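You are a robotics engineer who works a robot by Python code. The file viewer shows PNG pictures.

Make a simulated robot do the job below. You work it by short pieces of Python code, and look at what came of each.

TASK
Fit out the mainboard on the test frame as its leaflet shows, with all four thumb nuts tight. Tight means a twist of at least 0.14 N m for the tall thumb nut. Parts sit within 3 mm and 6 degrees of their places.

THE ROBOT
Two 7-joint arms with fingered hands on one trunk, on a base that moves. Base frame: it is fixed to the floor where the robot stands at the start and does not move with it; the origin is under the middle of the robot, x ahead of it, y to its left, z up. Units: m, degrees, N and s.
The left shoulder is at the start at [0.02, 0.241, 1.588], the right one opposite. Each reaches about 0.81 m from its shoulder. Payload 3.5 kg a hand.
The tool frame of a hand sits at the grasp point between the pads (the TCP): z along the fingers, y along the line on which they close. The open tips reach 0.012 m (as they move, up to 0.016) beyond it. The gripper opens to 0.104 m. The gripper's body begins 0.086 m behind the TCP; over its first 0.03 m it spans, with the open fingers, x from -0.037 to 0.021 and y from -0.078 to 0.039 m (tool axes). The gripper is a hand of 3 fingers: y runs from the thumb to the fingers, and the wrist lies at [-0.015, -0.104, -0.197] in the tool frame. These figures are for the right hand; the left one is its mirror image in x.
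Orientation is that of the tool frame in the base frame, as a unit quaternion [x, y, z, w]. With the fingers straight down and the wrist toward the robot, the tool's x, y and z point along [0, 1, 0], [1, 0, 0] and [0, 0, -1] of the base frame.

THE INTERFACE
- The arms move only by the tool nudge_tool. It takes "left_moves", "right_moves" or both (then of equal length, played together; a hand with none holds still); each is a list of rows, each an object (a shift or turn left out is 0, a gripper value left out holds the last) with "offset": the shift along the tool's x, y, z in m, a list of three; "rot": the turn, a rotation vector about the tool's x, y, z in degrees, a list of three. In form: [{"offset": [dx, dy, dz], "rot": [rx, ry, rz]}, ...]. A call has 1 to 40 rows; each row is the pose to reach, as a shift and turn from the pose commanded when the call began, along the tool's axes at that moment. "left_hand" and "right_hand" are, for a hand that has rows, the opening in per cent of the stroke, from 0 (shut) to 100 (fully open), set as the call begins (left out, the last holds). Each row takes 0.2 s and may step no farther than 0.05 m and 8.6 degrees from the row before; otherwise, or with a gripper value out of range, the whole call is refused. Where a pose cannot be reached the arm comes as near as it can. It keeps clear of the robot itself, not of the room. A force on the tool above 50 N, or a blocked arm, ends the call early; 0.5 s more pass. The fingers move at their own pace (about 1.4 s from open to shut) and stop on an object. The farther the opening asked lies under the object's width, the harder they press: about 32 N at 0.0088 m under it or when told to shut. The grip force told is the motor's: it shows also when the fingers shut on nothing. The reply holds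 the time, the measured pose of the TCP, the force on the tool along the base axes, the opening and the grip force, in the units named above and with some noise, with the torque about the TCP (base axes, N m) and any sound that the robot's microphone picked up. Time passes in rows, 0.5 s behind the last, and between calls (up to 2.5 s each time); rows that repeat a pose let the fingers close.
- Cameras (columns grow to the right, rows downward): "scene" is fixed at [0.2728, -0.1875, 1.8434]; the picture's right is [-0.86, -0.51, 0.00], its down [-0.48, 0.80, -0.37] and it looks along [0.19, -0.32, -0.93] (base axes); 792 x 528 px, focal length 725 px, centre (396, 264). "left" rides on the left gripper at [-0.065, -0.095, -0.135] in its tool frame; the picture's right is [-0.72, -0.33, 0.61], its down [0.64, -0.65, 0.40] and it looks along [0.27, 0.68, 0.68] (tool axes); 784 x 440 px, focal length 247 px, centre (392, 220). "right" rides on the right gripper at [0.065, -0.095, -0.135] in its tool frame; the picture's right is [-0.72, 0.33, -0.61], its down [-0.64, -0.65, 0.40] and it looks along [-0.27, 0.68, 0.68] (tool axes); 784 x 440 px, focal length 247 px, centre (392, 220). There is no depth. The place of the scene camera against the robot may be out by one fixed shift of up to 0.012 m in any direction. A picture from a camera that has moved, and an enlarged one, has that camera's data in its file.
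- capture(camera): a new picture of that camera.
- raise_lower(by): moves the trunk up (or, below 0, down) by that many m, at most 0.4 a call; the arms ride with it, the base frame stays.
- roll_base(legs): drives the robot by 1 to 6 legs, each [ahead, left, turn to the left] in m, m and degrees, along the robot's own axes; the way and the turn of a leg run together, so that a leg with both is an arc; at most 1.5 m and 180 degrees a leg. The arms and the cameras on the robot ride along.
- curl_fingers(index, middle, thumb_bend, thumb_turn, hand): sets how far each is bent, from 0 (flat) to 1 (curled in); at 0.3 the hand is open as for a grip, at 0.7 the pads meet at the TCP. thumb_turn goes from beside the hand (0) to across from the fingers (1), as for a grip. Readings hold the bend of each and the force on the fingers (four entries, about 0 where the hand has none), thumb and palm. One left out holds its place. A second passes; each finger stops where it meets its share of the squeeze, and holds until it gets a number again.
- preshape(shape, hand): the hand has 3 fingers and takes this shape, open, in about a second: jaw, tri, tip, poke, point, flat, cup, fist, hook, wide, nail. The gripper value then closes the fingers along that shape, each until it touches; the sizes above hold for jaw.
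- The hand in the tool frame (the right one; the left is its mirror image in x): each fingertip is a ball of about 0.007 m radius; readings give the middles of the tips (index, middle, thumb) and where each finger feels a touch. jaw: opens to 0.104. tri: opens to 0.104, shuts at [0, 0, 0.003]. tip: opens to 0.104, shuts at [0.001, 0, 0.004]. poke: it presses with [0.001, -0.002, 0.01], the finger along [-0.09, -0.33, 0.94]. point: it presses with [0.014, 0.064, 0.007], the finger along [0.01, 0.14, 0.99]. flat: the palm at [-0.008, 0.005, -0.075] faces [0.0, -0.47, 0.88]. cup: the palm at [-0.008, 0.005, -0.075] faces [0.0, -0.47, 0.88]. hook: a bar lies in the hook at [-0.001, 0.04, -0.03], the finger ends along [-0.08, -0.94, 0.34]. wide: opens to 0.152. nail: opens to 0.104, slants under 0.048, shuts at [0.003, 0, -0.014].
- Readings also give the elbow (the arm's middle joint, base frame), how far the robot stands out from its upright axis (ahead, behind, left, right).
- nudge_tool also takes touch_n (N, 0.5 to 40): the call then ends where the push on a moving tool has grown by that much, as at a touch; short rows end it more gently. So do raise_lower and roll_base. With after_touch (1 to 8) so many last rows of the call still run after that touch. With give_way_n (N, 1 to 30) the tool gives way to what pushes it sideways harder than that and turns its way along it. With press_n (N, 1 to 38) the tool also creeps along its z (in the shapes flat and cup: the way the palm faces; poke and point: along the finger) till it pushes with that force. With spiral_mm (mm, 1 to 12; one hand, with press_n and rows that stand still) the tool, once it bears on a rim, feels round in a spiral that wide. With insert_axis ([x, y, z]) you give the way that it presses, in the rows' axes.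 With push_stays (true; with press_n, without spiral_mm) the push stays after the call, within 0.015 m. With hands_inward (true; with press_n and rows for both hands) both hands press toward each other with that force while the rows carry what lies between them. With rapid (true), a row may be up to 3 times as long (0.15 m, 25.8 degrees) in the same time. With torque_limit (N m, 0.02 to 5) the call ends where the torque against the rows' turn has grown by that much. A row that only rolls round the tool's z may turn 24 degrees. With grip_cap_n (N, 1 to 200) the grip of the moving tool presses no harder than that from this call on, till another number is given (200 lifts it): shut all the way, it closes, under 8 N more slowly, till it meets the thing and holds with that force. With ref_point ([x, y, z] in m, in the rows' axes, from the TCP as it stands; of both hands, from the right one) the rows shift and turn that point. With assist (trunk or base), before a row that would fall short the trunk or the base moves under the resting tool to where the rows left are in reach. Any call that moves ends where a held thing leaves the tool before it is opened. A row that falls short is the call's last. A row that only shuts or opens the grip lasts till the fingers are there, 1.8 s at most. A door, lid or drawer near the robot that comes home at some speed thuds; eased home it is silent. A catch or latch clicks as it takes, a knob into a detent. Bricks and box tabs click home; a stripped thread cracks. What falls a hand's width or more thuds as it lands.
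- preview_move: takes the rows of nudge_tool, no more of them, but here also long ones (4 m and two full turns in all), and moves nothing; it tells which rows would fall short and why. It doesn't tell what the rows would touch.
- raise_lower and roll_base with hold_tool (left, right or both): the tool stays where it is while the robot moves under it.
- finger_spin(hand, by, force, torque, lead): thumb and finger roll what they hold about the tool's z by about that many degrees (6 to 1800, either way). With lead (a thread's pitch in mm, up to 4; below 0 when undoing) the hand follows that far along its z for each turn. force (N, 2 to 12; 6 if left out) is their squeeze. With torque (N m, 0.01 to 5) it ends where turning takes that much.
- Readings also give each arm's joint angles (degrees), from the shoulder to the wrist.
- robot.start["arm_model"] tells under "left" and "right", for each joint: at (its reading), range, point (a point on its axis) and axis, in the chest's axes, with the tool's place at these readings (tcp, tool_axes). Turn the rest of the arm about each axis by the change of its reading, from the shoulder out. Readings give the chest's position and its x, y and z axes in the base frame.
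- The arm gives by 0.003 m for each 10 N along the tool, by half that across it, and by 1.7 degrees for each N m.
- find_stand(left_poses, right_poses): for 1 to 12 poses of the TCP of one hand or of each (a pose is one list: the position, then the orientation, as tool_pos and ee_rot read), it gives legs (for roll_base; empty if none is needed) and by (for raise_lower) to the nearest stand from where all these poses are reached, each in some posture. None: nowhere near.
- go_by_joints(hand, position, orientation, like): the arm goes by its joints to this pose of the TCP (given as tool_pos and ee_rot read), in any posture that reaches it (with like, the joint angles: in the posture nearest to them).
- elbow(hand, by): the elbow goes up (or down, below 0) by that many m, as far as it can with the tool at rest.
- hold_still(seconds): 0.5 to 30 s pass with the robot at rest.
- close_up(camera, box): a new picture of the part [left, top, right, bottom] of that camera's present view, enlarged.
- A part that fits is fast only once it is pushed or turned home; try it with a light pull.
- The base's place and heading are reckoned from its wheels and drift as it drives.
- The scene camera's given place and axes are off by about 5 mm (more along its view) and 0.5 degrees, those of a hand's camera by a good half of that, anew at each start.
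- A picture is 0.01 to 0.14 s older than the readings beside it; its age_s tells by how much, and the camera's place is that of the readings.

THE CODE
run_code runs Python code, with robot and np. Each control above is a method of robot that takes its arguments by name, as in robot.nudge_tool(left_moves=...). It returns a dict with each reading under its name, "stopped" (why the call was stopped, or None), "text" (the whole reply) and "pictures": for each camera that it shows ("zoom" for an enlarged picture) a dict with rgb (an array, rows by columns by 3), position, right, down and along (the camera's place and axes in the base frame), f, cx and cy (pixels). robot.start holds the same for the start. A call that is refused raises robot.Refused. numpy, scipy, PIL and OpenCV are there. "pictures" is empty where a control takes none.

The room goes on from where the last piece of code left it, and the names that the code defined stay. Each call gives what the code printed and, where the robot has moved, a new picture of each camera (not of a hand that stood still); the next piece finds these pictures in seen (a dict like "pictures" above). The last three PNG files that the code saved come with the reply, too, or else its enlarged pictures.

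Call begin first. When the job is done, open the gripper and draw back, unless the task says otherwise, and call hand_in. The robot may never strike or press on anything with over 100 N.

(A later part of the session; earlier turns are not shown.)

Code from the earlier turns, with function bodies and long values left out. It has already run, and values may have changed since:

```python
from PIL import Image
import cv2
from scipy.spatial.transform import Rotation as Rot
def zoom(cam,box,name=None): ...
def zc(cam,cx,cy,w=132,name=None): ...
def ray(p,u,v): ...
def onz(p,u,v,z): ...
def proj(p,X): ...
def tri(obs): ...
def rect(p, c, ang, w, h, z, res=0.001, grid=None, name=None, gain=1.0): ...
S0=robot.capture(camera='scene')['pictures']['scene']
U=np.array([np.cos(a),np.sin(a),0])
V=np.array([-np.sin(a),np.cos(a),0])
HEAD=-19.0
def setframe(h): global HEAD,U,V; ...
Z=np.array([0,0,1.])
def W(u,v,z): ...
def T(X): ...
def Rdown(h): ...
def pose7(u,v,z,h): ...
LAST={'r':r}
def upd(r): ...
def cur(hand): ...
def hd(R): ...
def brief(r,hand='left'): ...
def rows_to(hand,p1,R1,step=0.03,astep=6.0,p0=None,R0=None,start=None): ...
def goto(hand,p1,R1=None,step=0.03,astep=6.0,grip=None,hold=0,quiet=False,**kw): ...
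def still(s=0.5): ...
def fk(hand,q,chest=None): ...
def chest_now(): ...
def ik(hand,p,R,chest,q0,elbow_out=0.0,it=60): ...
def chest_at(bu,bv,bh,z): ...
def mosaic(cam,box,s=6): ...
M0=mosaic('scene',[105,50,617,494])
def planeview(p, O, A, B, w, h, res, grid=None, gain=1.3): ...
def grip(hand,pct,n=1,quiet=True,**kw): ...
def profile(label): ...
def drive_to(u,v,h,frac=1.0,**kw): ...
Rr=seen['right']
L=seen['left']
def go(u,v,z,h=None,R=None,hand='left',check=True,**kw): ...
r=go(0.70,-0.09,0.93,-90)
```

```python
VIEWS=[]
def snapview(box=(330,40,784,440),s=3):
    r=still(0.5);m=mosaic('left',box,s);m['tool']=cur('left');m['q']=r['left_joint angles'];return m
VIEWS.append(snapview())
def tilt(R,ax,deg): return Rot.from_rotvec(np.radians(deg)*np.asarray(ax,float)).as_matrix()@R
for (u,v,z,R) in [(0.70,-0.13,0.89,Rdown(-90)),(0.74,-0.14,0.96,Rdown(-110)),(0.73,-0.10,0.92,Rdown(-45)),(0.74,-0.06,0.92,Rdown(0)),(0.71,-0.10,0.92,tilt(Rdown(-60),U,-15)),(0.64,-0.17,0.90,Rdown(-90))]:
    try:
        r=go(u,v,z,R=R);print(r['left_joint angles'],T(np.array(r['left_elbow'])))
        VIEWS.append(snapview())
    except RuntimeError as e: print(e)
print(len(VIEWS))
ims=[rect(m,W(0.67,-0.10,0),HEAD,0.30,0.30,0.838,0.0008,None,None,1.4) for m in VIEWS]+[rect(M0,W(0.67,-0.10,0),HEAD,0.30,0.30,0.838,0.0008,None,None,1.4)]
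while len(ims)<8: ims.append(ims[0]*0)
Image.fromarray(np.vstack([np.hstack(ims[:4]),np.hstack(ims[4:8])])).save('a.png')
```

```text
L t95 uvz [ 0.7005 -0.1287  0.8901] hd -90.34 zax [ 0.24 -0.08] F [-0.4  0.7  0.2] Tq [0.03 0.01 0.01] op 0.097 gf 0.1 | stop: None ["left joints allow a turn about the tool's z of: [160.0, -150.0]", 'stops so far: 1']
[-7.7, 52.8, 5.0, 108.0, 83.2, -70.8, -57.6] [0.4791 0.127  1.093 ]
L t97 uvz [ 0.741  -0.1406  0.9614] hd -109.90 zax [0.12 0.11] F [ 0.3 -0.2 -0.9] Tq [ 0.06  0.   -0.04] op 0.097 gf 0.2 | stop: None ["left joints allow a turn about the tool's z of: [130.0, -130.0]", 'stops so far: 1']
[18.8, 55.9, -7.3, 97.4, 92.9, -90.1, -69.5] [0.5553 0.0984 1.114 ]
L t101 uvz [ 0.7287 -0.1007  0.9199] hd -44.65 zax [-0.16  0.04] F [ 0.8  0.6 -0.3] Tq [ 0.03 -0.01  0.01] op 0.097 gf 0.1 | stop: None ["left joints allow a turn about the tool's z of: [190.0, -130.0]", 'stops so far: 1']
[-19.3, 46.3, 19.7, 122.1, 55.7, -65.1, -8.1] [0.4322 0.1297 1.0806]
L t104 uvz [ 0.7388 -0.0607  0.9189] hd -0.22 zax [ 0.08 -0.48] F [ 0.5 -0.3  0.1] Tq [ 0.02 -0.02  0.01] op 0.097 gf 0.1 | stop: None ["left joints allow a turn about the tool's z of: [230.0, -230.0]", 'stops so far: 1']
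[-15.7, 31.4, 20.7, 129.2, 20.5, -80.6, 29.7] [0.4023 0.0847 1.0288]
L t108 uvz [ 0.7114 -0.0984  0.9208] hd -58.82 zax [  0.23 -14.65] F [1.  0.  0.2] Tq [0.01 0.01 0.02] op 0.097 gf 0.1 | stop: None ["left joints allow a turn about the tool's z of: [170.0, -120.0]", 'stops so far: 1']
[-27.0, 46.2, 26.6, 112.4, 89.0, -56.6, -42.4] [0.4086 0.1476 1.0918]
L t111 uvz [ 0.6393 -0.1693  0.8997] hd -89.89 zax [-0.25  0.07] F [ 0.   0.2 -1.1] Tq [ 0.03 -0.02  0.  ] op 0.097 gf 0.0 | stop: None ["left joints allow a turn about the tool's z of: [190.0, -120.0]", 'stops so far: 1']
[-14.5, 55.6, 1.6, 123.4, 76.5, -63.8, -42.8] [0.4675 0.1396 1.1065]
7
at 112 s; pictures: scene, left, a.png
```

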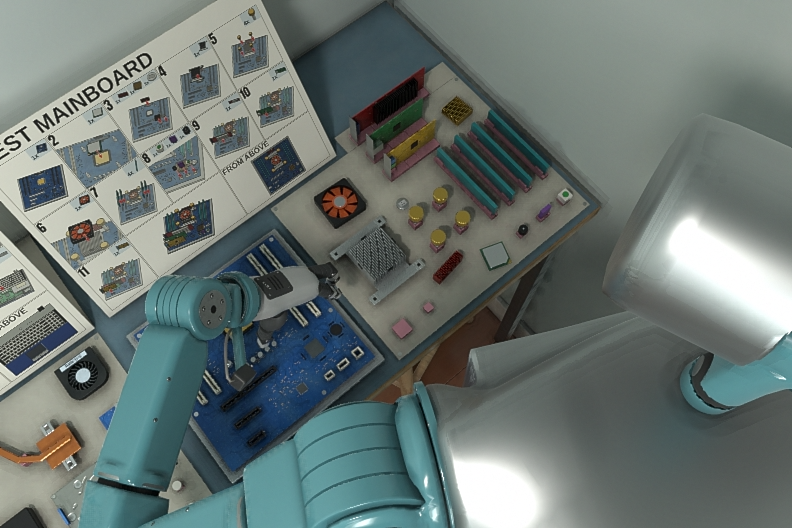

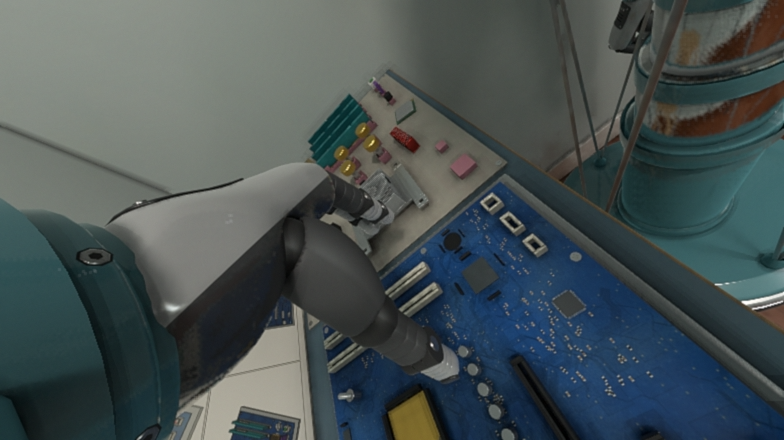

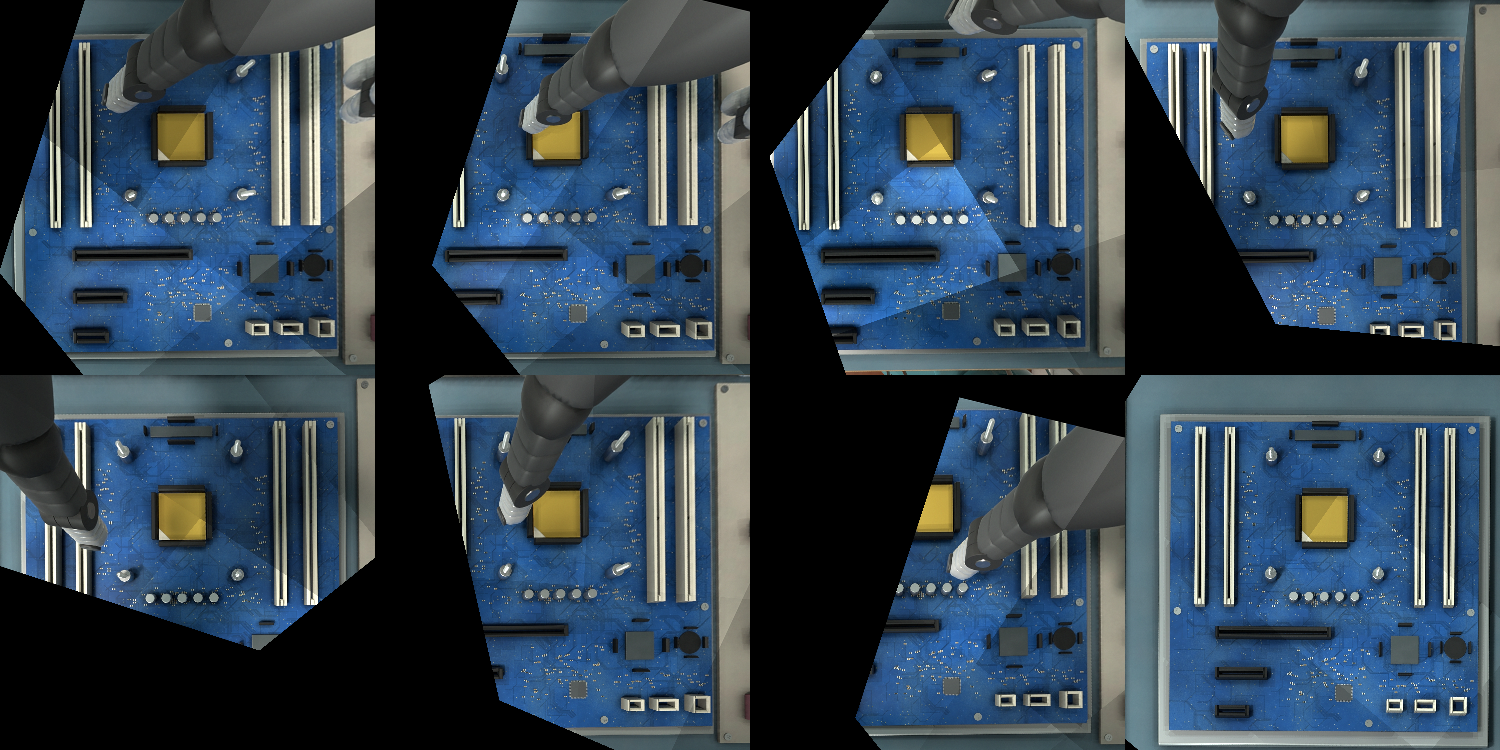

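```python
from scipy.optimize import least_squares
def hp(im,s=6):
    g=cv2.cvtColor(im,cv2.COLOR_RGB2GRAY).astype(np.float32)
    g=np.log(g+15)
    return cv2.GaussianBlur(g,(0,0),1.0)-cv2.GaussianBlur(g,(0,0),s)
def subpix(m):
    _,mx,_,(x,y)=cv2.minMaxLoc(m)
    dx=dy=0
    if 0<x<m.shape[1]-1: dx=0.5*(m[y,x-1]-m[y,x+1])/(m[y,x-1]-2*m[y,x]+m[y,x+1])
    if 0<y<m.shape[0]-1: dy=0.5*(m[y-1,x]-m[y+1,x])/(m[y-1,x]-2*m[y,x]+m[y+1,x])
    return x+dx,y+dy,mx
RES=0.0002
def orthoX(c,w,h,z,x,y,res=RES):
    return np.array([c[0],c[1],z])-((x+.5)*res-w/2)*V-((y+.5)*res-h/2)*U
cref=W(0.66,-0.113,0)
ref=rect(M0,cref,HEAD,0.30,0.30,0.838,RES);refh=hp(ref)
# flat feature points (px in the 0.3 mm picture)
fp=[(285,230),(280,270),(295,300),(280,345),(295,365),(285,420),(285,485),(315,545),(320,577),(355,575),(695,260),(690,320),(680,375),(695,415),(690,450),(690,495),(650,570),(680,572),(620,545),(435,722),(470,745),(505,725),(545,710),(590,712),(400,768),(460,770),(495,790),(530,772),(585,750),(410,820),(440,820),(600,825),(650,790),(690,797),(725,800),(770,780),(810,790),(870,800),(99,109),(882,113),(96,595),(878,600),(606,895),(540,815),(200,620),(130,700),(130,850),(380,880),(580,240),(390,260),(610,400),(370,420),(490,480),(490,210)]
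fp=np.array(fp)*1.5
def match_view(m,off,zv,half=28,sr=16,thr=0.55,camfix=lambda p:p):
    im=rect(camfix(m),cref+off,HEAD,0.30,0.30,zv,RES);h=hp(im);out=[]
    for k,(x,y) in enumerate(fp.astype(int)):
        tpl=refh[y-half:y+half+1,x-half:x+half+1];win=h[y-half-sr:y+half+sr+1,x-half-sr:x+half+sr+1]
        if im[y-half:y+half,x-half:x+half].max(2).min()==0: continue
        mx,my,sc=subpix(cv2.matchTemplate(win,tpl,cv2.TM_CCOEFF_NORMED))
        if sc<thr: continue
        X=orthoX(cref+off,0.3,0.3,zv,x+mx-sr,y+my-sr)
        out.append((k,proj(camfix(m),X),sc))
    return out
suv=np.array([proj(M0,orthoX(cref,0.3,0.3,0.838,x,y)) for x,y in fp.astype(int)])
OBS=[]
for m in VIEWS:
    o=match_view(m,W(0.011,0.016,0),0.838,sr=40,thr=0.5);OBS.append(o);print(len(o),np.round(np.median([x[2] for x in o]),2))
def corr(p,x):
    # fixed correction in the camera's own axes
    A=np.array([p['right'],p['down'],p['along']]).T
    u_,_,vt=np.linalg.svd(A);A=u_@vt
    q=dict(p);q['position']=np.array(p['position'])+A@x[:3];B=A@Rot.from_rotvec(x[3:6]).as_matrix()
    q['right'],q['down'],q['along']=B.T
    return q
def onz_many(p,uv,z):
    d=np.array(p['along'])+np.outer((uv[:,0]-p['cx'])/p['f'],p['right'])+np.outer((uv[:,1]-p['cy'])/p['f'],p['down'])
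    return np.array(p['position'])+d*((z-p['position'][2])/d[:,2])[:,None]
def resid(x,split=False):
    P=onz_many(corr(M0,x[6:12]),suv,x[12]);out=[]
    for m,o in zip(VIEWS,OBS):
        c=corr(m,x[:6]);Q=onz_many(c,np.array([a[1] for a in o]),x[12])
        out.append((Q-P[[a[0] for a in o]])[:,:2]*1000)
    if split: return out
    return np.r_[np.concatenate(out).ravel(),x[9:12]/0.02*0.2]
x0=np.zeros(13);x0[12]=0.838
sol=least_squares(resid,x0,loss='cauchy',f_scale=1.0,x_scale=0.001);sol=least_squares(resid,sol.x,loss='cauchy',f_scale=0.2,x_scale=0.001)
XC=sol.x;print('hand',XC[:3]*1000,np.degrees(XC[3:6]),'scene',XC[6:9]*1000,np.degrees(XC[9:12]),'z',XC[12])
for e in resid(XC,True): print(len(e),np.round(np.median(e,0),2),np.round(np.median(np.linalg.norm(e,axis=1)),2),(np.linalg.norm(e,axis=1)>1).sum())
```

```text
49 0.88
40 0.89
49 0.88
25 0.9
9 0.76
34 0.88
31 0.92
hand [-1.4278 -0.3534  2.2266] [ 0.3289 -0.1531 -0.5295] scene [-3.6459 -8.992   2.9646] [-0.444  -0.6903 -1.0999] z 0.8425085325624218
49 [-0.03  0.01] 0.14 0
40 [-0.27 -0.31] 0.56 11
49 [0.09 0.01] 0.21 0
25 [0.13 0.5 ] 0.59 1
9 [ 0.28 -0.11] 0.34 2
34 [-0.6  0.1] 0.68 6
31 [-0.01  0.07] 0.11 0
at 112 s; pictures: none, as the robot has not moved
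```

```python
def refit(XC):
    global OBS,refh,suv,cref,fp
    Ms=corr(M0,XC[6:12]);P=onz_many(Ms,suv,XC[12]);cref=W(0.67,-0.10,0)
    ref=rect(Ms,cref,HEAD,0.30,0.30,XC[12],RES);refh=hp(ref)
    fp=np.round(np.stack([(0.15-(P-cref)@V)/RES-.5,(0.15-(P-cref)@U)/RES-.5],1))
    suv=np.array([proj(Ms,orthoX(cref,0.3,0.3,XC[12],x,y)) for x,y in fp.astype(int)])
    OBS=[match_view(m,0*U,XC[12],sr=14,thr=0.7,camfix=lambda p:corr(p,XC[:6])) for m in VIEWS]
    sol=least_squares(resid,XC,loss='soft_l1',f_scale=0.3,x_scale=0.001)
    XC=sol.x;print('hand',XC[:3]*1000,np.degrees(XC[3:6]),'scene',XC[6:9]*1000,np.degrees(XC[9:12]),'z',XC[12])
    for e in resid(XC,True): print(len(e),np.round(np.median(e,0),2),np.round(np.median(np.linalg.norm(e,axis=1)),2),(np.linalg.norm(e,axis=1)>1).sum())
    return XC
XC=refit(XC)
# each view on its own: free pose
P=onz_many(corr(M0,XC[6:12]),suv,XC[12])
for m,o in zip(VIEWS,OBS):
    uv=np.array([a[1] for a in o]);Pk=P[[a[0] for a in o]]
    f=lambda x:((onz_many(corr(corr(m,XC[:6]),x),uv,XC[12])-Pk)[:,:2]*1000).ravel()
    s=least_squares(f,np.zeros(6),loss='soft_l1',f_scale=0.1,x_scale=0.001)
    print(s.x[:3]*1000,np.degrees(s.x[3:]),np.median(np.abs(s.fun)))
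```

```text
hand [-1.6415 -0.9722  1.5119] [ 0.3185 -0.1973 -0.5128] scene [-6.7499 -6.8606  0.6695] [-0.3095 -0.5026 -1.1278] z 0.8433911416402696
44 [-0.   -0.04] 0.13 0
40 [-0.27 -0.35] 0.56 9
48 [0.16 0.01] 0.27 0
40 [0.2  0.46] 0.52 0
22 [ 0.18 -0.23] 0.31 0
44 [-0.47  0.09] 0.51 7
29 [-0.    0.03] 0.1 0
[-0.4321 -1.4368  0.1317] [-0.2886  0.1117  0.1403] 0.02452346564363328
[-0.0535 -0.9458  1.1396] [-0.3928  0.2166  0.1079] 0.023191349264845007
[-0.6384 -1.9173 -0.4504] [-0.284   0.0532  0.1945] 0.02187504359579817
[-0.4643 -1.848   0.764 ] [-0.3668  0.1931  0.0902] 0.01363312166510755
[-0.3425 -1.0532  0.4302] [-0.309   0.1403  0.1561] 0.0229191460136835
[-1.006  -1.5508 -0.276 ] [-0.3022  0.0659  0.1927] 0.015811311606550582
[-0.8264 -1.2498  0.4774] [-0.2664  0.2893  0.2091] 0.018020378493632805
at 112 s; pictures: none, as the robot has not moved
```

```python
def wshift(p,d):
    q=dict(p);Rm=Rot.from_rotvec(d[3:6]).as_matrix();t=p['tool'][0] if 'tool' in p else np.array(p['position'])
    q['position']=t+Rm@(np.array(p['position'])-t)+d[:3]
    for k in ('right','down','along'): q[k]=Rm@np.array(p[k])
    return q
def resid2(x,sp=0.0004,sa=0.06):
    P=onz_many(corr(M0,x[6:12]),suv,x[12]);out=[]
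    for i,(m,o) in enumerate(zip(VIEWS,OBS)):
        d=x[13+6*i:19+6*i]
        c=wshift(corr(m,x[:6]),d);Q=onz_many(c,np.array([a[1] for a in o]),x[12])
        e=(Q-P[[a[0] for a in o]])[:,:2].ravel()/0.00004
        out.append(e/np.sqrt(1+(e/3)**2)**0.5);out.append(np.r_[d[:3]/sp,np.degrees(d[3:])/sa])
    return np.concatenate(out)
x0=np.r_[XC,np.zeros(6*len(VIEWS))]
sol=least_squares(resid2,x0,x_scale=0.001);X2=sol.x
print('hand',X2[:3]*1000,np.degrees(X2[3:6]),'scene',X2[6:9]*1000,np.degrees(X2[9:12]),'z',X2[12],'cost',sol.cost,len(sol.fun))
C=np.linalg.inv(sol.jac.T@sol.jac);sd=np.sqrt(np.diag(C));print('sd',sd[:3]*1000,np.degrees(sd[3:6]),sd[6:9]*1000,np.degrees(sd[9:12]),sd[12])
for i in range(len(VIEWS)):
    d=X2[13+6*i:19+6*i];print(T(d[:3])*1000,T(np.degrees(d[3:])))
P=onz_many(corr(M0,X2[6:12]),suv,X2[12]);print(T(P[38:43]))
print(np.linalg.norm(P[38]-P[39]),np.linalg.norm(P[40]-P[41]),np.linalg.norm(P[38]-P[40]),np.linalg.norm(P[39]-P[41]))
```

```text
hand [-2.7028 -2.2217  2.564 ] [ 0.1312  0.0464 -0.2128] scene [-9.9235 -4.6403 10.3907] [-0.2585 -0.4481 -0.9187] z 0.8455879160319267 cost 390.2752779926381 576
sd [1.084  0.8313 1.3376] [0.1057 0.0787 0.1143] [1.1843 0.9881 3.8389] [0.0158 0.0644 0.1585] 0.0017296214926407994
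[ 0.0983 -0.3566  0.0551] [-0.0423 -0.0115  0.0101]
[ 0.2096  0.2106 -0.8764] [0.0812 0.038  0.0537]
[-0.7728 -0.0621  0.5222] [-0.077  -0.0418 -0.0109]
[-0.0036 -0.4411 -0.2902] [-0.0129  0.0458  0.0579]
[-0.4524 -0.0558 -0.32  ] [-0.006  -0.0267 -0.0009]
[0.3542 0.0004 0.899 ] [-0.0038 -0.05    0.0223]
[0.5836 0.7081 0.024 ] [ 0.051   0.0353 -0.118 ]
[[ 0.7781  0.0199  0.8456]
 [ 0.7806 -0.2111  0.8456]
 [ 0.6349  0.0181  0.8456]
 [ 0.6372 -0.2125  0.8456]
 [ 0.5488 -0.1339  0.8456]]
0.2310118352993378 0.2305912909366782 0.1431533289395651 0.14348628949959413
at 112 s; pictures: none, as the robot has not moved
```

```python
XH=X2[:6].copy();XS=X2[6:12].copy();ZB=X2[12]
def HC(p): return corr(p,XH)
def SC(p): return corr(p,XS)
def tipsW(hand='left'):
    p,R=cur(hand);return np.array(LAST['r'][hand+'_fingertips'])@R.T+p
def drawtips(p,im,idx=(0,1,2),rad=0.007):
    for t in tipsW()[list(idx)]:
        d=t-p['position'];d/=np.linalg.norm(d);a=np.cross(d,Z);a/=np.linalg.norm(a);b=np.cross(d,a)
        th=np.linspace(0,2*np.pi,40);c=proj(p,t+rad*(np.outer(np.cos(th),a)+np.outer(np.sin(th),b)))
        cv2.polylines(im,[np.round((c-0.5)*16).astype(np.int32)],True,(0,255,0),1,cv2.LINE_AA,4)
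r=go(0.68,-0.17,0.93,-90)
r=upd(robot.preshape(shape='tip',hand='left'))
FT=[]
ims=[]
for pct in (100,70,45,20):
    r=grip('left',pct,n=4);r=still()
    p=zoom('left',[330,170,490,400]);FT.append((p,tipsW()))
    im=np.ascontiguousarray(p['rgb']);drawtips(HC(p),im,(0,2));ims.append(im[:,200:590]);print(r['left_fingertips'])
pz=zoom('left',[340,215,470,290]);im=np.ascontiguousarray(pz['rgb']);drawtips(HC(pz),im,(0,2));Image.fromarray(im).save('b.png')
Image.fromarray(np.hstack(ims)).save('a.png')
```

```text
L t115 uvz [ 0.6797 -0.1722  0.931 ] hd -90.45 zax [-0.45 -0.07] F [ 0.3 -0.6  1. ] Tq [-0.03  0.01 -0.05] op 0.097 gf 0.0 | stop: None ["left joints allow a turn about the tool's z of: [180.0, -140.0]", 'stops so far: 1']
[[0.0, 0.0584, 0.0011], [0.0087, -0.0039, -0.0473], [-0.0007, -0.0596, 0.0007]]
[[-0.0004, 0.0432, 0.0037], [0.0087, -0.0039, -0.0473], [-0.0015, -0.0437, 0.0022]]
[[0.0004, 0.0299, 0.0037], [0.0087, -0.0039, -0.0473], [0.0007, -0.0308, 0.0024]]
[[-0.0002, 0.0171, 0.0041], [0.0082, -0.0039, -0.0477], [0.0009, -0.0181, 0.0032]]
at 124 s; pictures: scene, left, b.png, a.png
```

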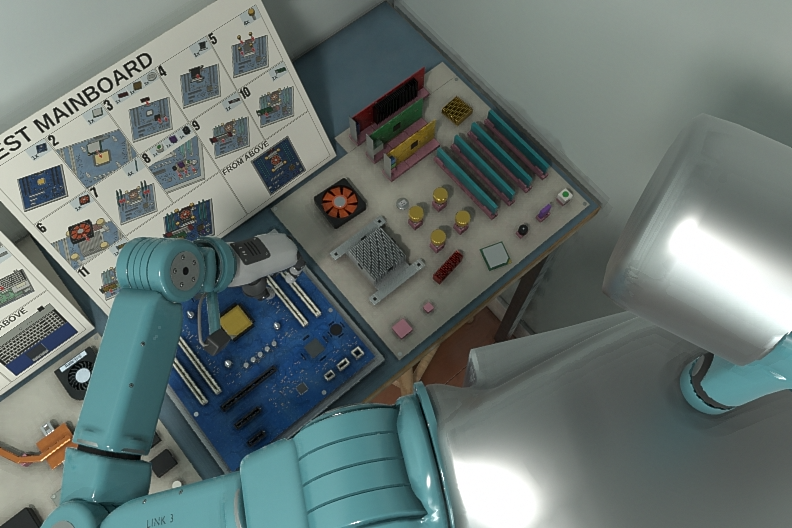

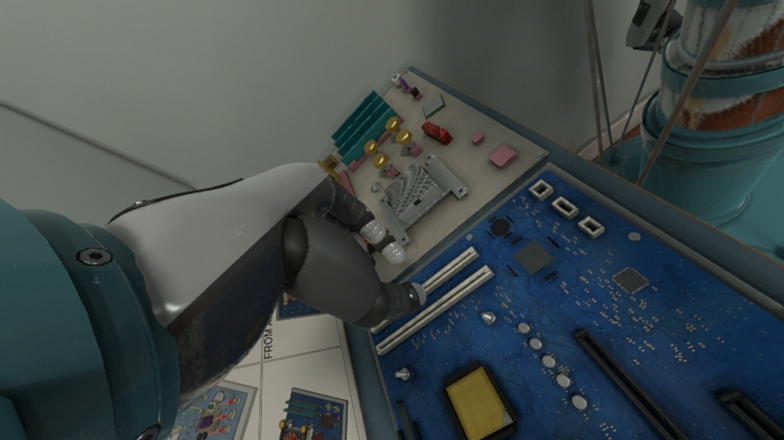

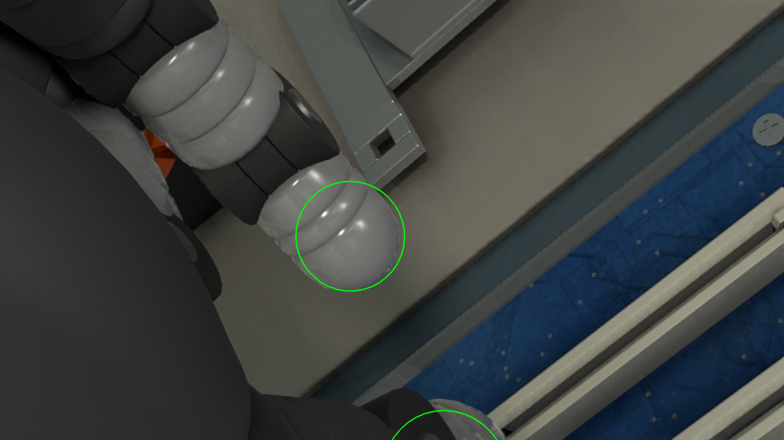

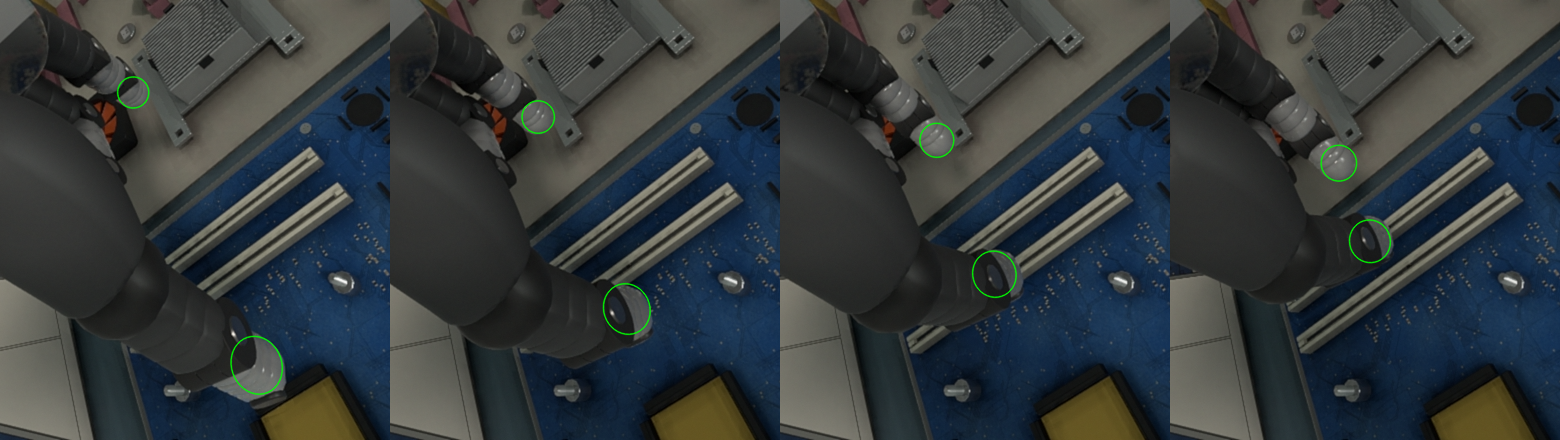

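```python
P=onz_many(SC(M0),suv,ZB)
d1=P[38]-P[39];d2=P[40]-P[41];d3=P[38]-P[40];d4=P[39]-P[41]
hs=[np.degrees(np.arctan2(d[1],d[0]))-90 for d in (d1,d2)]+[np.degrees(np.arctan2(d[1],d[0])) for d in (d3,d4)]
print(hs)
VB=[wshift(HC(m),X2[13+6*i:19+6*i]) for i,m in enumerate(VIEWS)]
MS=SC(M0)
def ortho(p,u,v,z,w,h=None,res=None,tick=0.005,gain=1.4,marks=(),lines=()):
    h=h or w;res=res or w/700
    im=rect(p,W(u,v,0),HEAD,w,h,z,res,None,None,gain);Hd,Wd=im.shape[:2]
    px=lambda uu,vv:(Wd/2-(vv-v)/res,Hd/2-(uu-u)/res)
    for g in np.arange(np.ceil((u-h/2)/tick),np.floor((u+h/2)/tick)+1):
        y=int(px(g*tick,0)[1]);cv2.line(im,(0,y),(8,y),(255,255,0),1)
        if g%2==0: cv2.putText(im,'%d'%round(g*tick*1000),(9,y+4),0,0.38,(255,255,255),1)
    for g in np.arange(np.ceil((v-w/2)/tick),np.floor((v+w/2)/tick)+1):
        x=int(px(0,g*tick)[0]);cv2.line(im,(x,0),(x,8),(255,255,0),1)
        if g%2==0: cv2.putText(im,'%d'%round(g*tick*1000),(x-14,20),0,0.38,(255,255,255),1)
    for mk in marks:
        x,y=px(mk[0],mk[1]);cv2.drawMarker(im,(int(x),int(y)),(0,255,0),cv2.MARKER_CROSS,12,1)
    for ln in lines:
        c=np.array([px(a[0],a[1]) for a in ln]);cv2.polylines(im,[np.round((c-0.5)*16).astype(np.int32)],True,(0,255,0),1,cv2.LINE_AA,4)
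    return im
def save(name,ims,cols=None):
    if isinstance(ims,np.ndarray): ims=[ims]
    cols=cols or len(ims);Hd=max(i.shape[0] for i in ims);Wd=max(i.shape[1] for i in ims)
    ims=[np.pad(i,((0,Hd-i.shape[0]),(0,Wd-i.shape[1]),(0,0))) for i in ims]
    while len(ims)%cols: ims.append(ims[0]*0)
    Image.fromarray(np.vstack([np.hstack(ims[i:i+cols]) for i in range(0,len(ims),cols)])).save(name)
setframe(float(np.mean(hs)));print(HEAD,T(P[38:43]))
save('a.png',ortho(MS,0.66,-0.10,ZB,0.27,res=0.0002,tick=0.005))
```

```text
[np.float64(-18.363777600332426), np.float64(-18.446464933318325), np.float64(-18.30404059825146), np.float64(-18.472203538910286)]
-18.396621667703123 [[ 0.7782  0.0117  0.8456]
 [ 0.7784 -0.2194  0.8456]
 [ 0.6351  0.0114  0.8456]
 [ 0.6349 -0.2192  0.8456]
 [ 0.5474 -0.1397  0.8456]]
at 124 s; pictures: a.png
```

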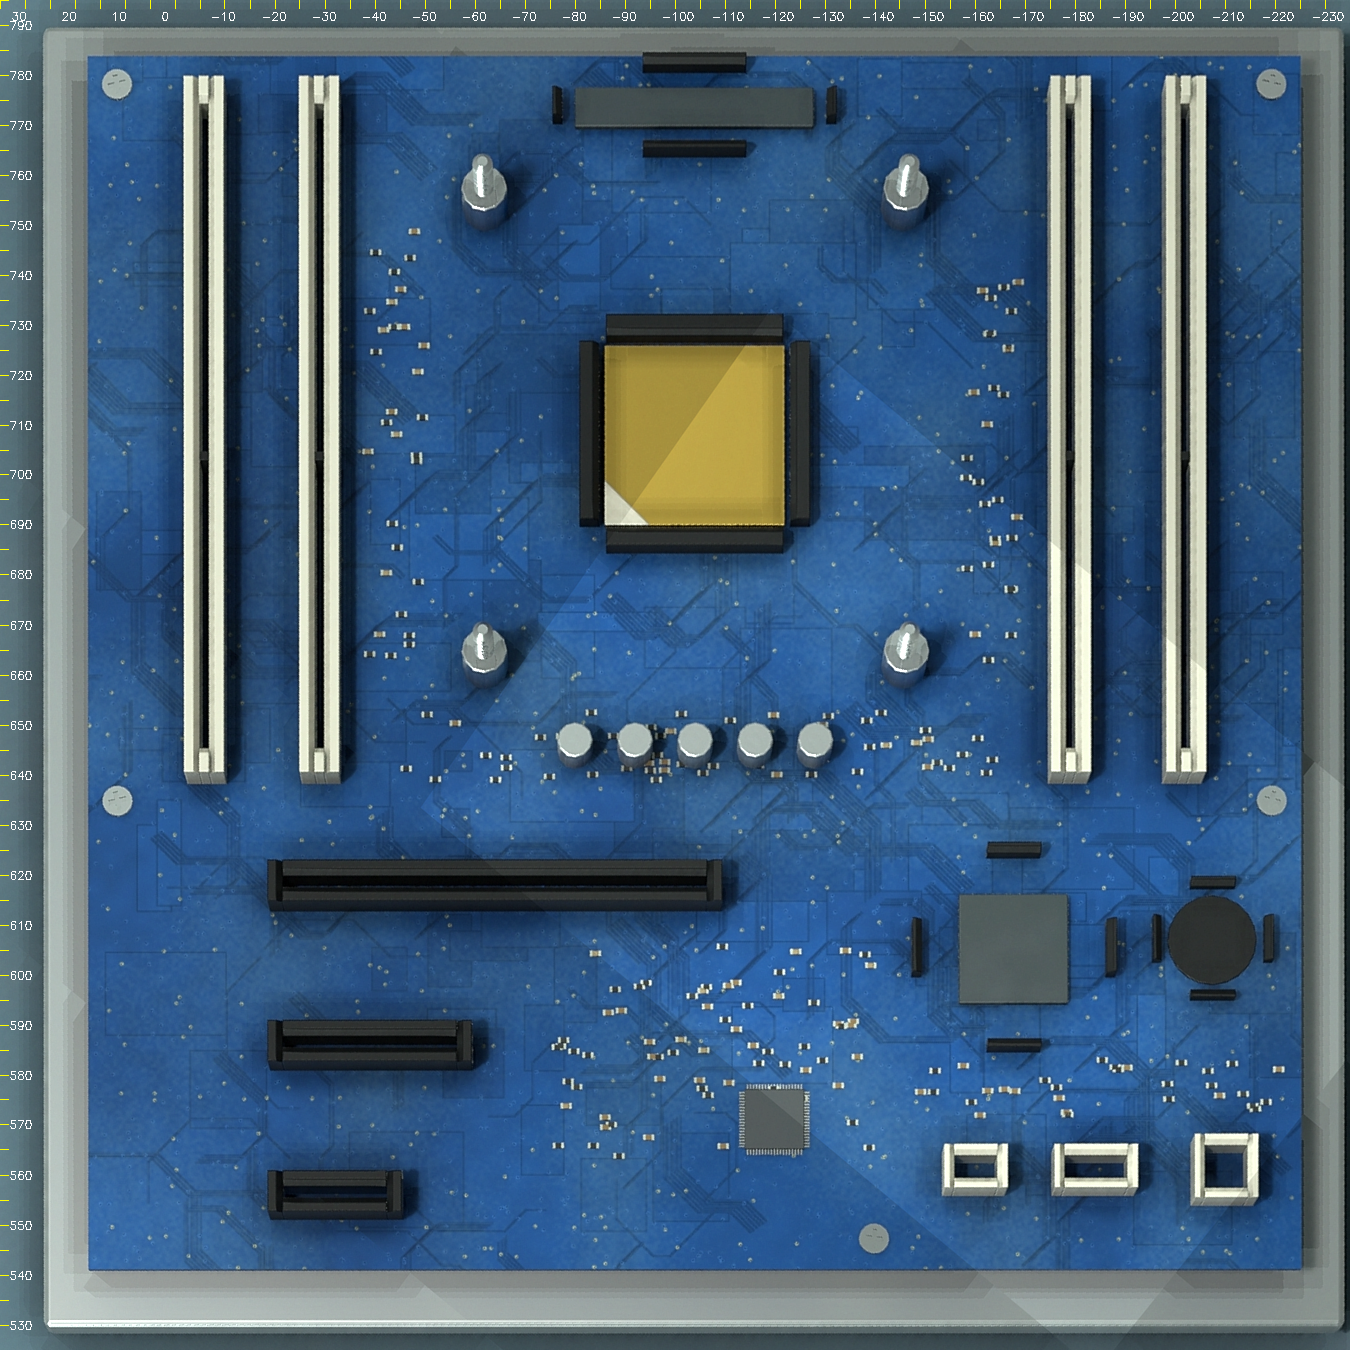

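```python
TV=[]
for (u,v,z,h) in [(0.66,-0.36,0.95,-90),(0.62,-0.47,0.93,-60),(0.74,-0.52,0.96,-70),(0.70,-0.40,0.95,-10)]:
    try:
        r=go(u,v,z,h);print(r['left_joint angles'],T(np.array(r['left_elbow'])))
        TV.append(snapview((330,100,784,440),3))
    except RuntimeError as e: print(e)
ims=[ortho(HC(m),0.68,-0.45,0.83,0.42,0.40,res=0.0008,tick=0.02) for m in TV]+[ortho(MS,0.68,-0.45,0.83,0.42,0.40,res=0.0008,tick=0.02)]
save('a.png',ims,3)
```

```text
L t126 uvz [ 0.6618 -0.3605  0.9491] hd -90.02 zax [0.3  0.28] F [ 0.9 -0.  -0.3] Tq [-0.02  0.02  0.  ] op 0.0186 gf 0.0 | stop: None ["left joints allow a turn about the tool's z of: [180.0, -100.0]", 'stops so far: 1']
[28.4, 33.2, -29.7, 115.9, 56.8, -80.5, -19.1] [ 0.5674 -0.0189  1.0451]
L t128 uvz [ 0.6201 -0.4706  0.9287] hd -59.67 zax [-0.21 -0.09] F [ 0.5 -0.   0. ] Tq [0.   0.   0.03] op 0.0186 gf 0.2 | stop: None ["left joints allow a turn about the tool's z of: [200.0, -50.0]", 'stops so far: 1']
[28.2, 11.6, -43.2, 112.8, 16.1, -85.1, 17.8] [ 0.5239 -0.1243  1.0086]
L t130 uvz [ 0.7386 -0.5186  0.9604] hd -70.11 zax [ 0.15 -0.43] F [ 0.3 -0.4 -0.5] Tq [0.02 0.01 0.02] op 0.0186 gf 0.1 | stop: None ["left joints allow a turn about the tool's z of: [60.0, -120.0]", 'stops so far: 1']
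[51.1, 10.9, -43.0, 81.9, 39.5, -72.7, -0.9] [ 0.6073 -0.1681  1.0823]
L t133 uvz [ 0.7019 -0.3996  0.9509] hd -10.01 zax [0.46 0.36] F [ 0.8  0.6 -0.1] Tq [ 0.   -0.01  0.  ] op 0.0186 gf 0.0 | stop: None ["left joints allow a turn about the tool's z of: [240.0, -20.0]", 'stops so far: 1']
[32.4, 13.2, -41.8, 112.8, -3.3, -104.9, 55.5] [ 0.5432 -0.1206  1.0229]
at 134 s; pictures: scene, left, a.png
```

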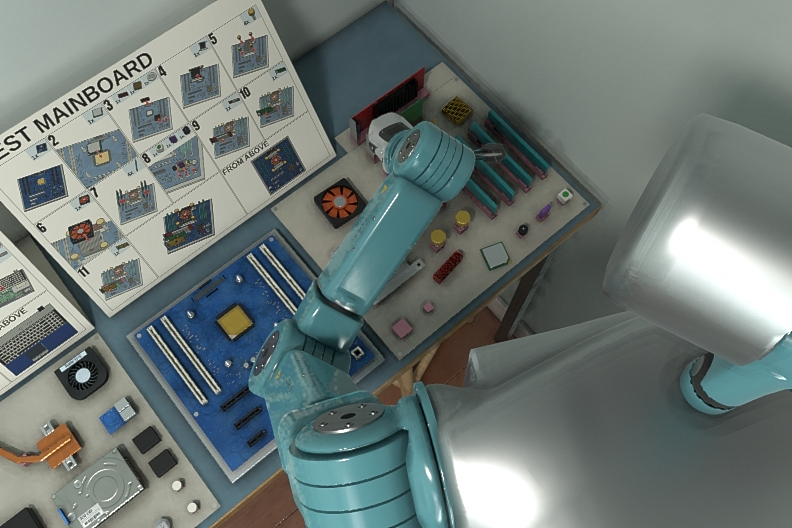

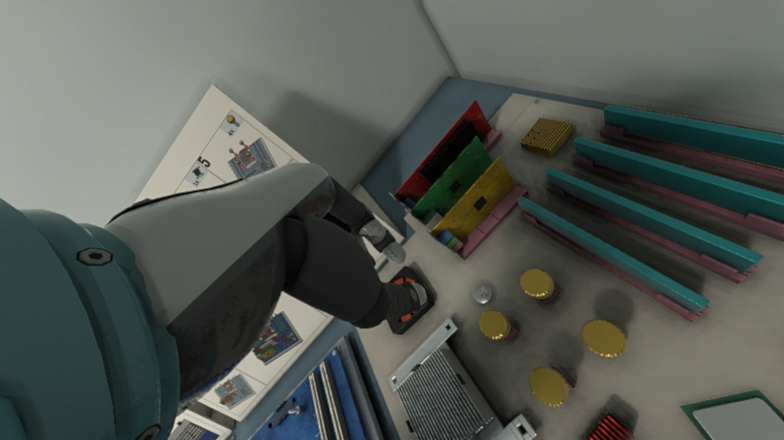

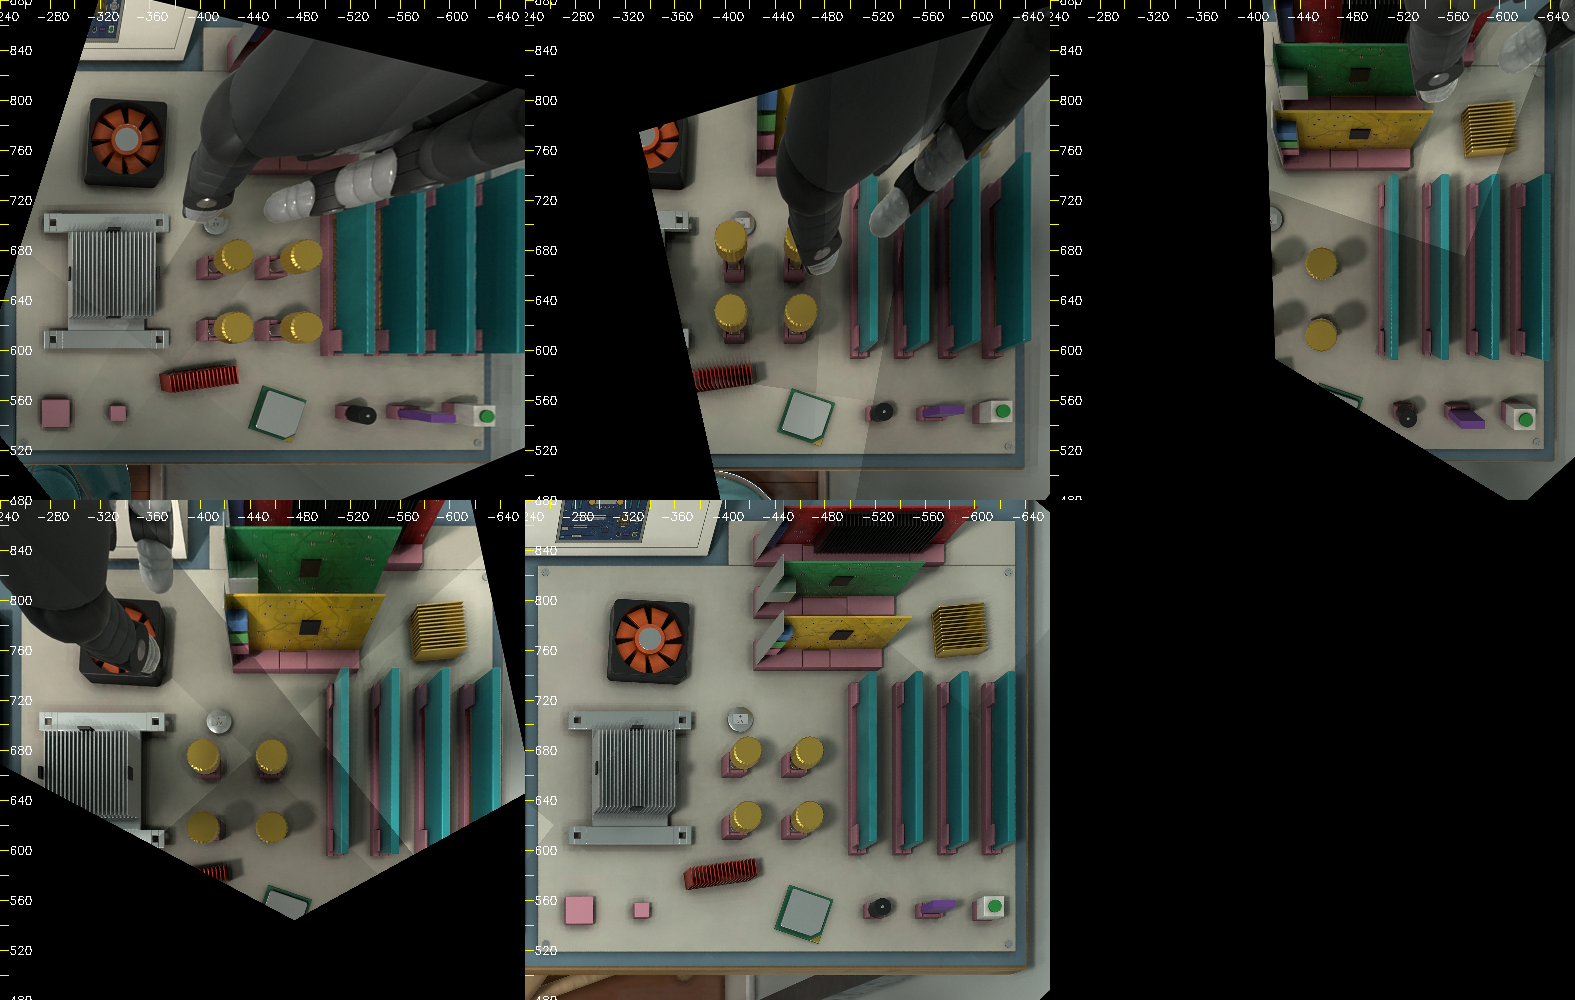

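```python
def patchmatch(pref,p,X,half=0.008,sr=0.004,res=0.0002):
    a=rect(pref,X,HEAD,2*half+0.004,2*half+0.004,X[2],res);b=rect(p,X,HEAD,2*(half+sr)+0.004,2*(half+sr)+0.004,X[2],res)
    if b.max(2).min()==0 or a.max(2).min()==0: return None
    k=int(round(0.002/res))
    def f(im):
        g=np.log(im.astype(np.float32)+15);return (cv2.GaussianBlur(g,(0,0),1.2)-cv2.GaussianBlur(g,(0,0),6))[k:-k,k:-k]
    m=cv2.matchTemplate(f(b),f(a),cv2.TM_CCOEFF_NORMED);x,y,sc=subpix(m);n=(m.shape[0]-1)/2
    Y=X-(x-n)*res*V-(y-n)*res*U
    return proj(p,Y),sc,(Y-X)
TF={'nutFL':(0.6275,-0.4185,0.873,0.013),'nutBL':(0.679,-0.4185,0.873,0.013),'nutFR':(0.6275,-0.468,0.873,0.013),'nutBR':(0.679,-0.468,0.873,0.013),
'padL':(0.552,-0.2835,0.838,0.014),'padS':(0.552,-0.334,0.838,0.008),'cpu':(0.549,-0.463,0.835,0.022),'bat':(0.7045,-0.412,0.834,0.008),'fan':(0.769,-0.340,0.845,0.012),
'but':(0.555,-0.616,0.852,0.007),'buz':(0.554,-0.526,0.852,0.005),'scFL':(0.525,-0.2565,0.831,0.004),'scFR':(0.525,-0.626,0.831,0.004),'scBR':(0.822,-0.626,0.831,0.004),'scBL':(0.822,-0.2565,0.831,0.004),
'hFL':(0.612,-0.2825,0.836,0.006),'hFR':(0.612,-0.366,0.836,0.006),'hBL':(0.704,-0.2825,0.836,0.006),'hBR':(0.704,-0.366,0.836,0.006)}
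ALLV=VIEWS+TV
TOBS={}
for k,(u,v,z,half) in TF.items():
    s=proj(MS,W(u,v,0.83))
    for it in range(2):
        X=onz(MS,*s,z);obs=[]
        for i,m in enumerate(ALLV):
            if i<len(VIEWS) and v<-0.38: continue
            o=patchmatch(MS,HC(m),X,half,0.005)
            if o is not None and o[1]>0.55: obs.append((i,o[0],o[1]))
        if not obs: break
        Y,res=tri([(MS,*s)]+[(HC(ALLV[i]),*uv) for i,uv,_ in obs]);z=Y[2]
    if obs: TOBS[k]=(s,obs,Y);print(k,T(Y),res,[(i,round(sc,2)) for i,_,sc in obs])
```

```text
padL [ 0.5507 -0.2834  0.8349] [0.85 0.85] [(7, 0.82)]
padS [ 0.5507 -0.333   0.8362] [0.46 0.46] [(7, 0.69)]
cpu [ 0.5477 -0.4637  0.8294] [1.51 0.18 1.45] [(7, 0.61), (8, 0.86)]
bat [ 0.7048 -0.4141  0.8259] [1.45 1.22 0.26] [(7, 0.71), (10, 0.7)]
but [ 0.5501 -0.6095  0.845 ] [2.   0.95 1.27 1.64] [(7, 0.75), (8, 0.93), (9, 0.83)]
buz [ 0.5495 -0.5203  0.8439] [1.49 0.42 1.49] [(7, 0.79), (8, 0.96)]
scFR [ 0.5245 -0.6283  0.826 ] [1.24 0.83 1.58] [(7, 0.66), (8, 0.84)]
scBL [ 0.8243 -0.2573  0.8258] [0.22 0.3  0.59 0.7 ] [(3, 0.74), (4, 0.86), (5, 0.67)]
hFL [ 0.6099 -0.2823  0.8346] [1.06 0.6  1.47] [(2, 0.61), (7, 0.84)]
hBL [ 0.7015 -0.2824  0.8354] [1.06 0.27 1.43 0.93 0.51 0.34 0.67 1.72 0.84] [(0, 0.78), (1, 0.78), (2, 0.74), (3, 0.9), (5, 0.79), (6, 0.62), (7, 0.86), (10, 0.73)]
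hBR [ 0.7013 -0.3656  0.8349] [1.28 0.82 1.27 0.53] [(3, 0.82), (7, 0.88), (10, 0.64)]
at 134 s; pictures: none, as the robot has not moved
```

```python
for k in ('nutFL','nutBL','nutFR','nutBR','fan'):
    u,v,z,half=TF[k];s=proj(MS,W(u,v,0.83));best=None
    for z in np.arange(0.835,0.89,0.004):
        X=onz(MS,*s,z);obs=[]
        for i,m in enumerate(ALLV):
            if i<len(VIEWS): continue
            o=patchmatch(MS,HC(m),X,half,0.003)
            if o is not None and o[1]>0.4: obs.append((i,o[0],o[1]))
        sc=sum(o[2] for o in obs)
        if best is None or sc>best[0]: best=(sc,obs)
    obs=best[1]
    if obs:
        Y,res=tri([(MS,*s)]+[(HC(ALLV[i]),*uv) for i,uv,_ in obs]);print(k,T(Y),res,[(i,round(sc,2)) for i,_,sc in obs])
        if k=='fan': TOBS[k]=(s,obs,Y)
TK=list(TOBS)
def resid3(x,sp=0.0006,sa=0.06):
    Ms=corr(M0,x[6:12]);P=onz_many(Ms,suv,x[12]);out=[];n=len(ALLV)
    cams=[wshift(corr(m,x[:6]),x[13+6*i:19+6*i]) for i,m in enumerate(ALLV)]
    for c,o in zip(cams,OBS):
        Q=onz_many(c,np.array([a[1] for a in o]),x[12])
        e=(Q-P[[a[0] for a in o]])[:,:2].ravel()/0.00004
        out.append(e/np.sqrt(1+(e/3)**2)**0.5)
    for j,k in enumerate(TK):
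        s,obs,_=TOBS[k];z=x[13+6*n+j];X=onz(Ms,*s,z)
        for i,uv,sc in obs:
            e=(onz(cams[i],*uv,z)-X)[:2]/0.0002;out.append(e/np.sqrt(1+(e/2)**2)**0.5)
    for i in range(n):
        d=x[13+6*i:19+6*i];out.append(np.r_[d[:3]/sp,np.degrees(d[3:])/sa])
    out.append([(np.linalg.norm(P[38]-P[39])+np.linalg.norm(P[40]-P[41])-2*0.232)/0.0004*WB])
    return np.concatenate(out)
for WB in (0,1):
    x0=np.r_[X2,np.zeros(6*len(TV)),[TOBS[k][2][2] for k in TK]]
    sol=least_squares(resid3,x0,x_scale=0.001);X3=sol.x
    print('hand',X3[:3]*1000,np.degrees(X3[3:6]),'scene',X3[6:9]*1000,np.degrees(X3[9:12]),'z',X3[12],'cost',sol.cost,len(sol.fun))
    P=onz_many(corr(M0,X3[6:12]),suv,X3[12]);print(np.linalg.norm(P[38]-P[39]),np.linalg.norm(P[40]-P[41]))
    for i in range(len(ALLV)):
        d=X3[13+6*i:19+6*i];print(T(d[:3])*1000,T(np.degrees(d[3:])))
    print({k:round(X3[13+6*len(ALLV)+j],4) for j,k in enumerate(TK)})
```

```text
nutFL [ 0.6149 -0.4048  0.8709] [0.55 0.55] [(7, 0.48)]
nutBL [ 0.664  -0.4051  0.8701] [1.03 1.03] [(7, 0.6)]
nutFR [ 0.6156 -0.4555  0.8651] [1.7  0.59 0.57 0.71] [(7, 0.47), (8, 0.47), (10, 0.49)]
nutBR [ 0.6659 -0.4563  0.864 ] [1.69 1.06 0.67 0.35] [(7, 0.54), (9, 0.46), (10, 0.44)]
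hand [-3.4623 -2.3608  1.3645] [ 0.2883  0.1598 -0.0356] scene [-9.8724 -4.2906  4.1492] [-0.2535 -0.3518 -0.6725] z 0.8455084895515583 cost 395.89057345971264 659
0.23236206734950987 0.23193665412200914
[ 0.185  -0.1715 -0.0552] [-0.0457 -0.0143  0.0081]
[ 0.1177  0.1821 -1.2185] [0.0759 0.0354 0.0518]
[-0.5739 -0.334   0.5978] [-0.0816 -0.0442 -0.013 ]
[-0.017  -0.5789 -0.4552] [-0.0135  0.0374  0.0563]
[-0.2533 -0.2586 -0.4934] [-0.0035 -0.0315 -0.0021]
[ 0.297  -0.1309  0.6922] [-0.0073  0.0079  0.014 ]
[-0.0423  0.7288 -0.2518] [ 0.0438  0.0311 -0.1195]
[0.4506 0.2825 1.3818] [-0.0189  0.0007  0.0118]
[ 0.4811 -0.5831 -0.3945] [ 0.0168 -0.0147 -0.0015]
[-0.3796  0.4383 -0.1217] [ 0.0107  0.0036 -0.0206]
[-0.2081  0.4228  0.3413] [0.0111 0.0035 0.013 ]
{'padL': np.float64(0.8323), 'padS': np.float64(0.8323), 'cpu': np.float64(0.8292), 'bat': np.float64(0.8288), 'but': np.float64(0.8455), 'buz': np.float64(0.8437), 'scFR': np.float64(0.825), 'scBL': np.float64(0.8265), 'hFL': np.float64(0.8364), 'hBL': np.float64(0.8368), 'hBR': np.float64(0.8367)}
hand [-3.3288 -2.2333  1.5897] [ 0.2881  0.1598 -0.0347] scene [-9.9615 -4.2058  4.7837] [-0.2533 -0.3513 -0.6724] z 0.8453237186404241 cost 395.95578085755557 659
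0.23226005009943704 0.23183490696399586
[ 0.1754 -0.225  -0.051 ] [-0.0463 -0.0139  0.0085]
[ 0.1082  0.1466 -1.197 ] [0.0753 0.0359 0.0521]
[-0.605  -0.3587  0.5885] [-0.0818 -0.0436 -0.0127]
[-0.0229 -0.6385 -0.4471] [-0.0144  0.0375  0.0566]
[-0.247  -0.3301 -0.4849] [-0.0045 -0.0316 -0.0018]
[ 0.2927 -0.1302  0.6981] [-0.0081  0.0082  0.0141]
[-0.0236  0.7098 -0.2349] [ 0.0433  0.0316 -0.1192]
[0.4584 0.3366 1.3672] [-0.0179  0.0005  0.0126]
[ 0.5193 -0.5013 -0.411 ] [ 0.018  -0.0155 -0.0017]
[-0.3977  0.5155 -0.1622] [ 0.0129  0.0026 -0.0234]
[-0.2005  0.4728  0.3574] [0.0121 0.0033 0.0131]
{'padL': np.float64(0.8322), 'padS': np.float64(0.8321), 'cpu': np.float64(0.829), 'bat': np.float64(0.8286), 'but': np.float64(0.8453), 'buz': np.float64(0.8435), 'scFR': np.float64(0.8248), 'scBL': np.float64(0.8263), 'hFL': np.float64(0.8362), 'hBL': np.float64(0.8366), 'hBR': np.float64(0.8365)}
at 134 s; pictures: none, as the robot has not moved
```

```python
XH=X3[:6].copy();XS=X3[6:12].copy();ZB=X3[12];MS=SC(M0)
VB=[wshift(HC(m),X3[13+6*i:19+6*i]) for i,m in enumerate(ALLV)]
PB=onz_many(MS,suv,ZB);P=PB
hs=[np.degrees(np.arctan2(d[1],d[0]))-90 for d in (P[38]-P[39],P[40]-P[41])]+[np.degrees(np.arctan2(d[1],d[0])) for d in (P[38]-P[40],P[39]-P[41])]
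print(hs);setframe(float(np.mean(hs)));print(HEAD,T(P[38:43]))
BC=np.array([T(P[38:40])[:,0].mean()-0.116,T(P[38:42])[:,1].mean()]);print('board centre',BC)
save('a.png',[ortho(p,0.708,-0.104,0.847,0.06,res=0.00012,tick=0.002) for p in (MS,VB[0],VB[2],VB[3],VB[4],VB[5])],3)
save('b.png',[ortho(p,0.548,-0.463,0.8268,0.06,res=0.00012,tick=0.002) for p in (MS,VB[7],VB[8])],3)
```

```text
[np.float64(-18.626956187936912), np.float64(-18.710096021442368), np.float64(-18.568225558510726), np.float64(-18.737307425008684)]
-18.660646298224673 [[ 0.7793  0.0153  0.8453]
 [ 0.7794 -0.217   0.8453]
 [ 0.6354  0.0151  0.8453]
 [ 0.6352 -0.2168  0.8453]
 [ 0.5472 -0.1368  0.8453]]
board centre [ 0.6634 -0.1008]
at 134 s; pictures: a.png, b.png
```

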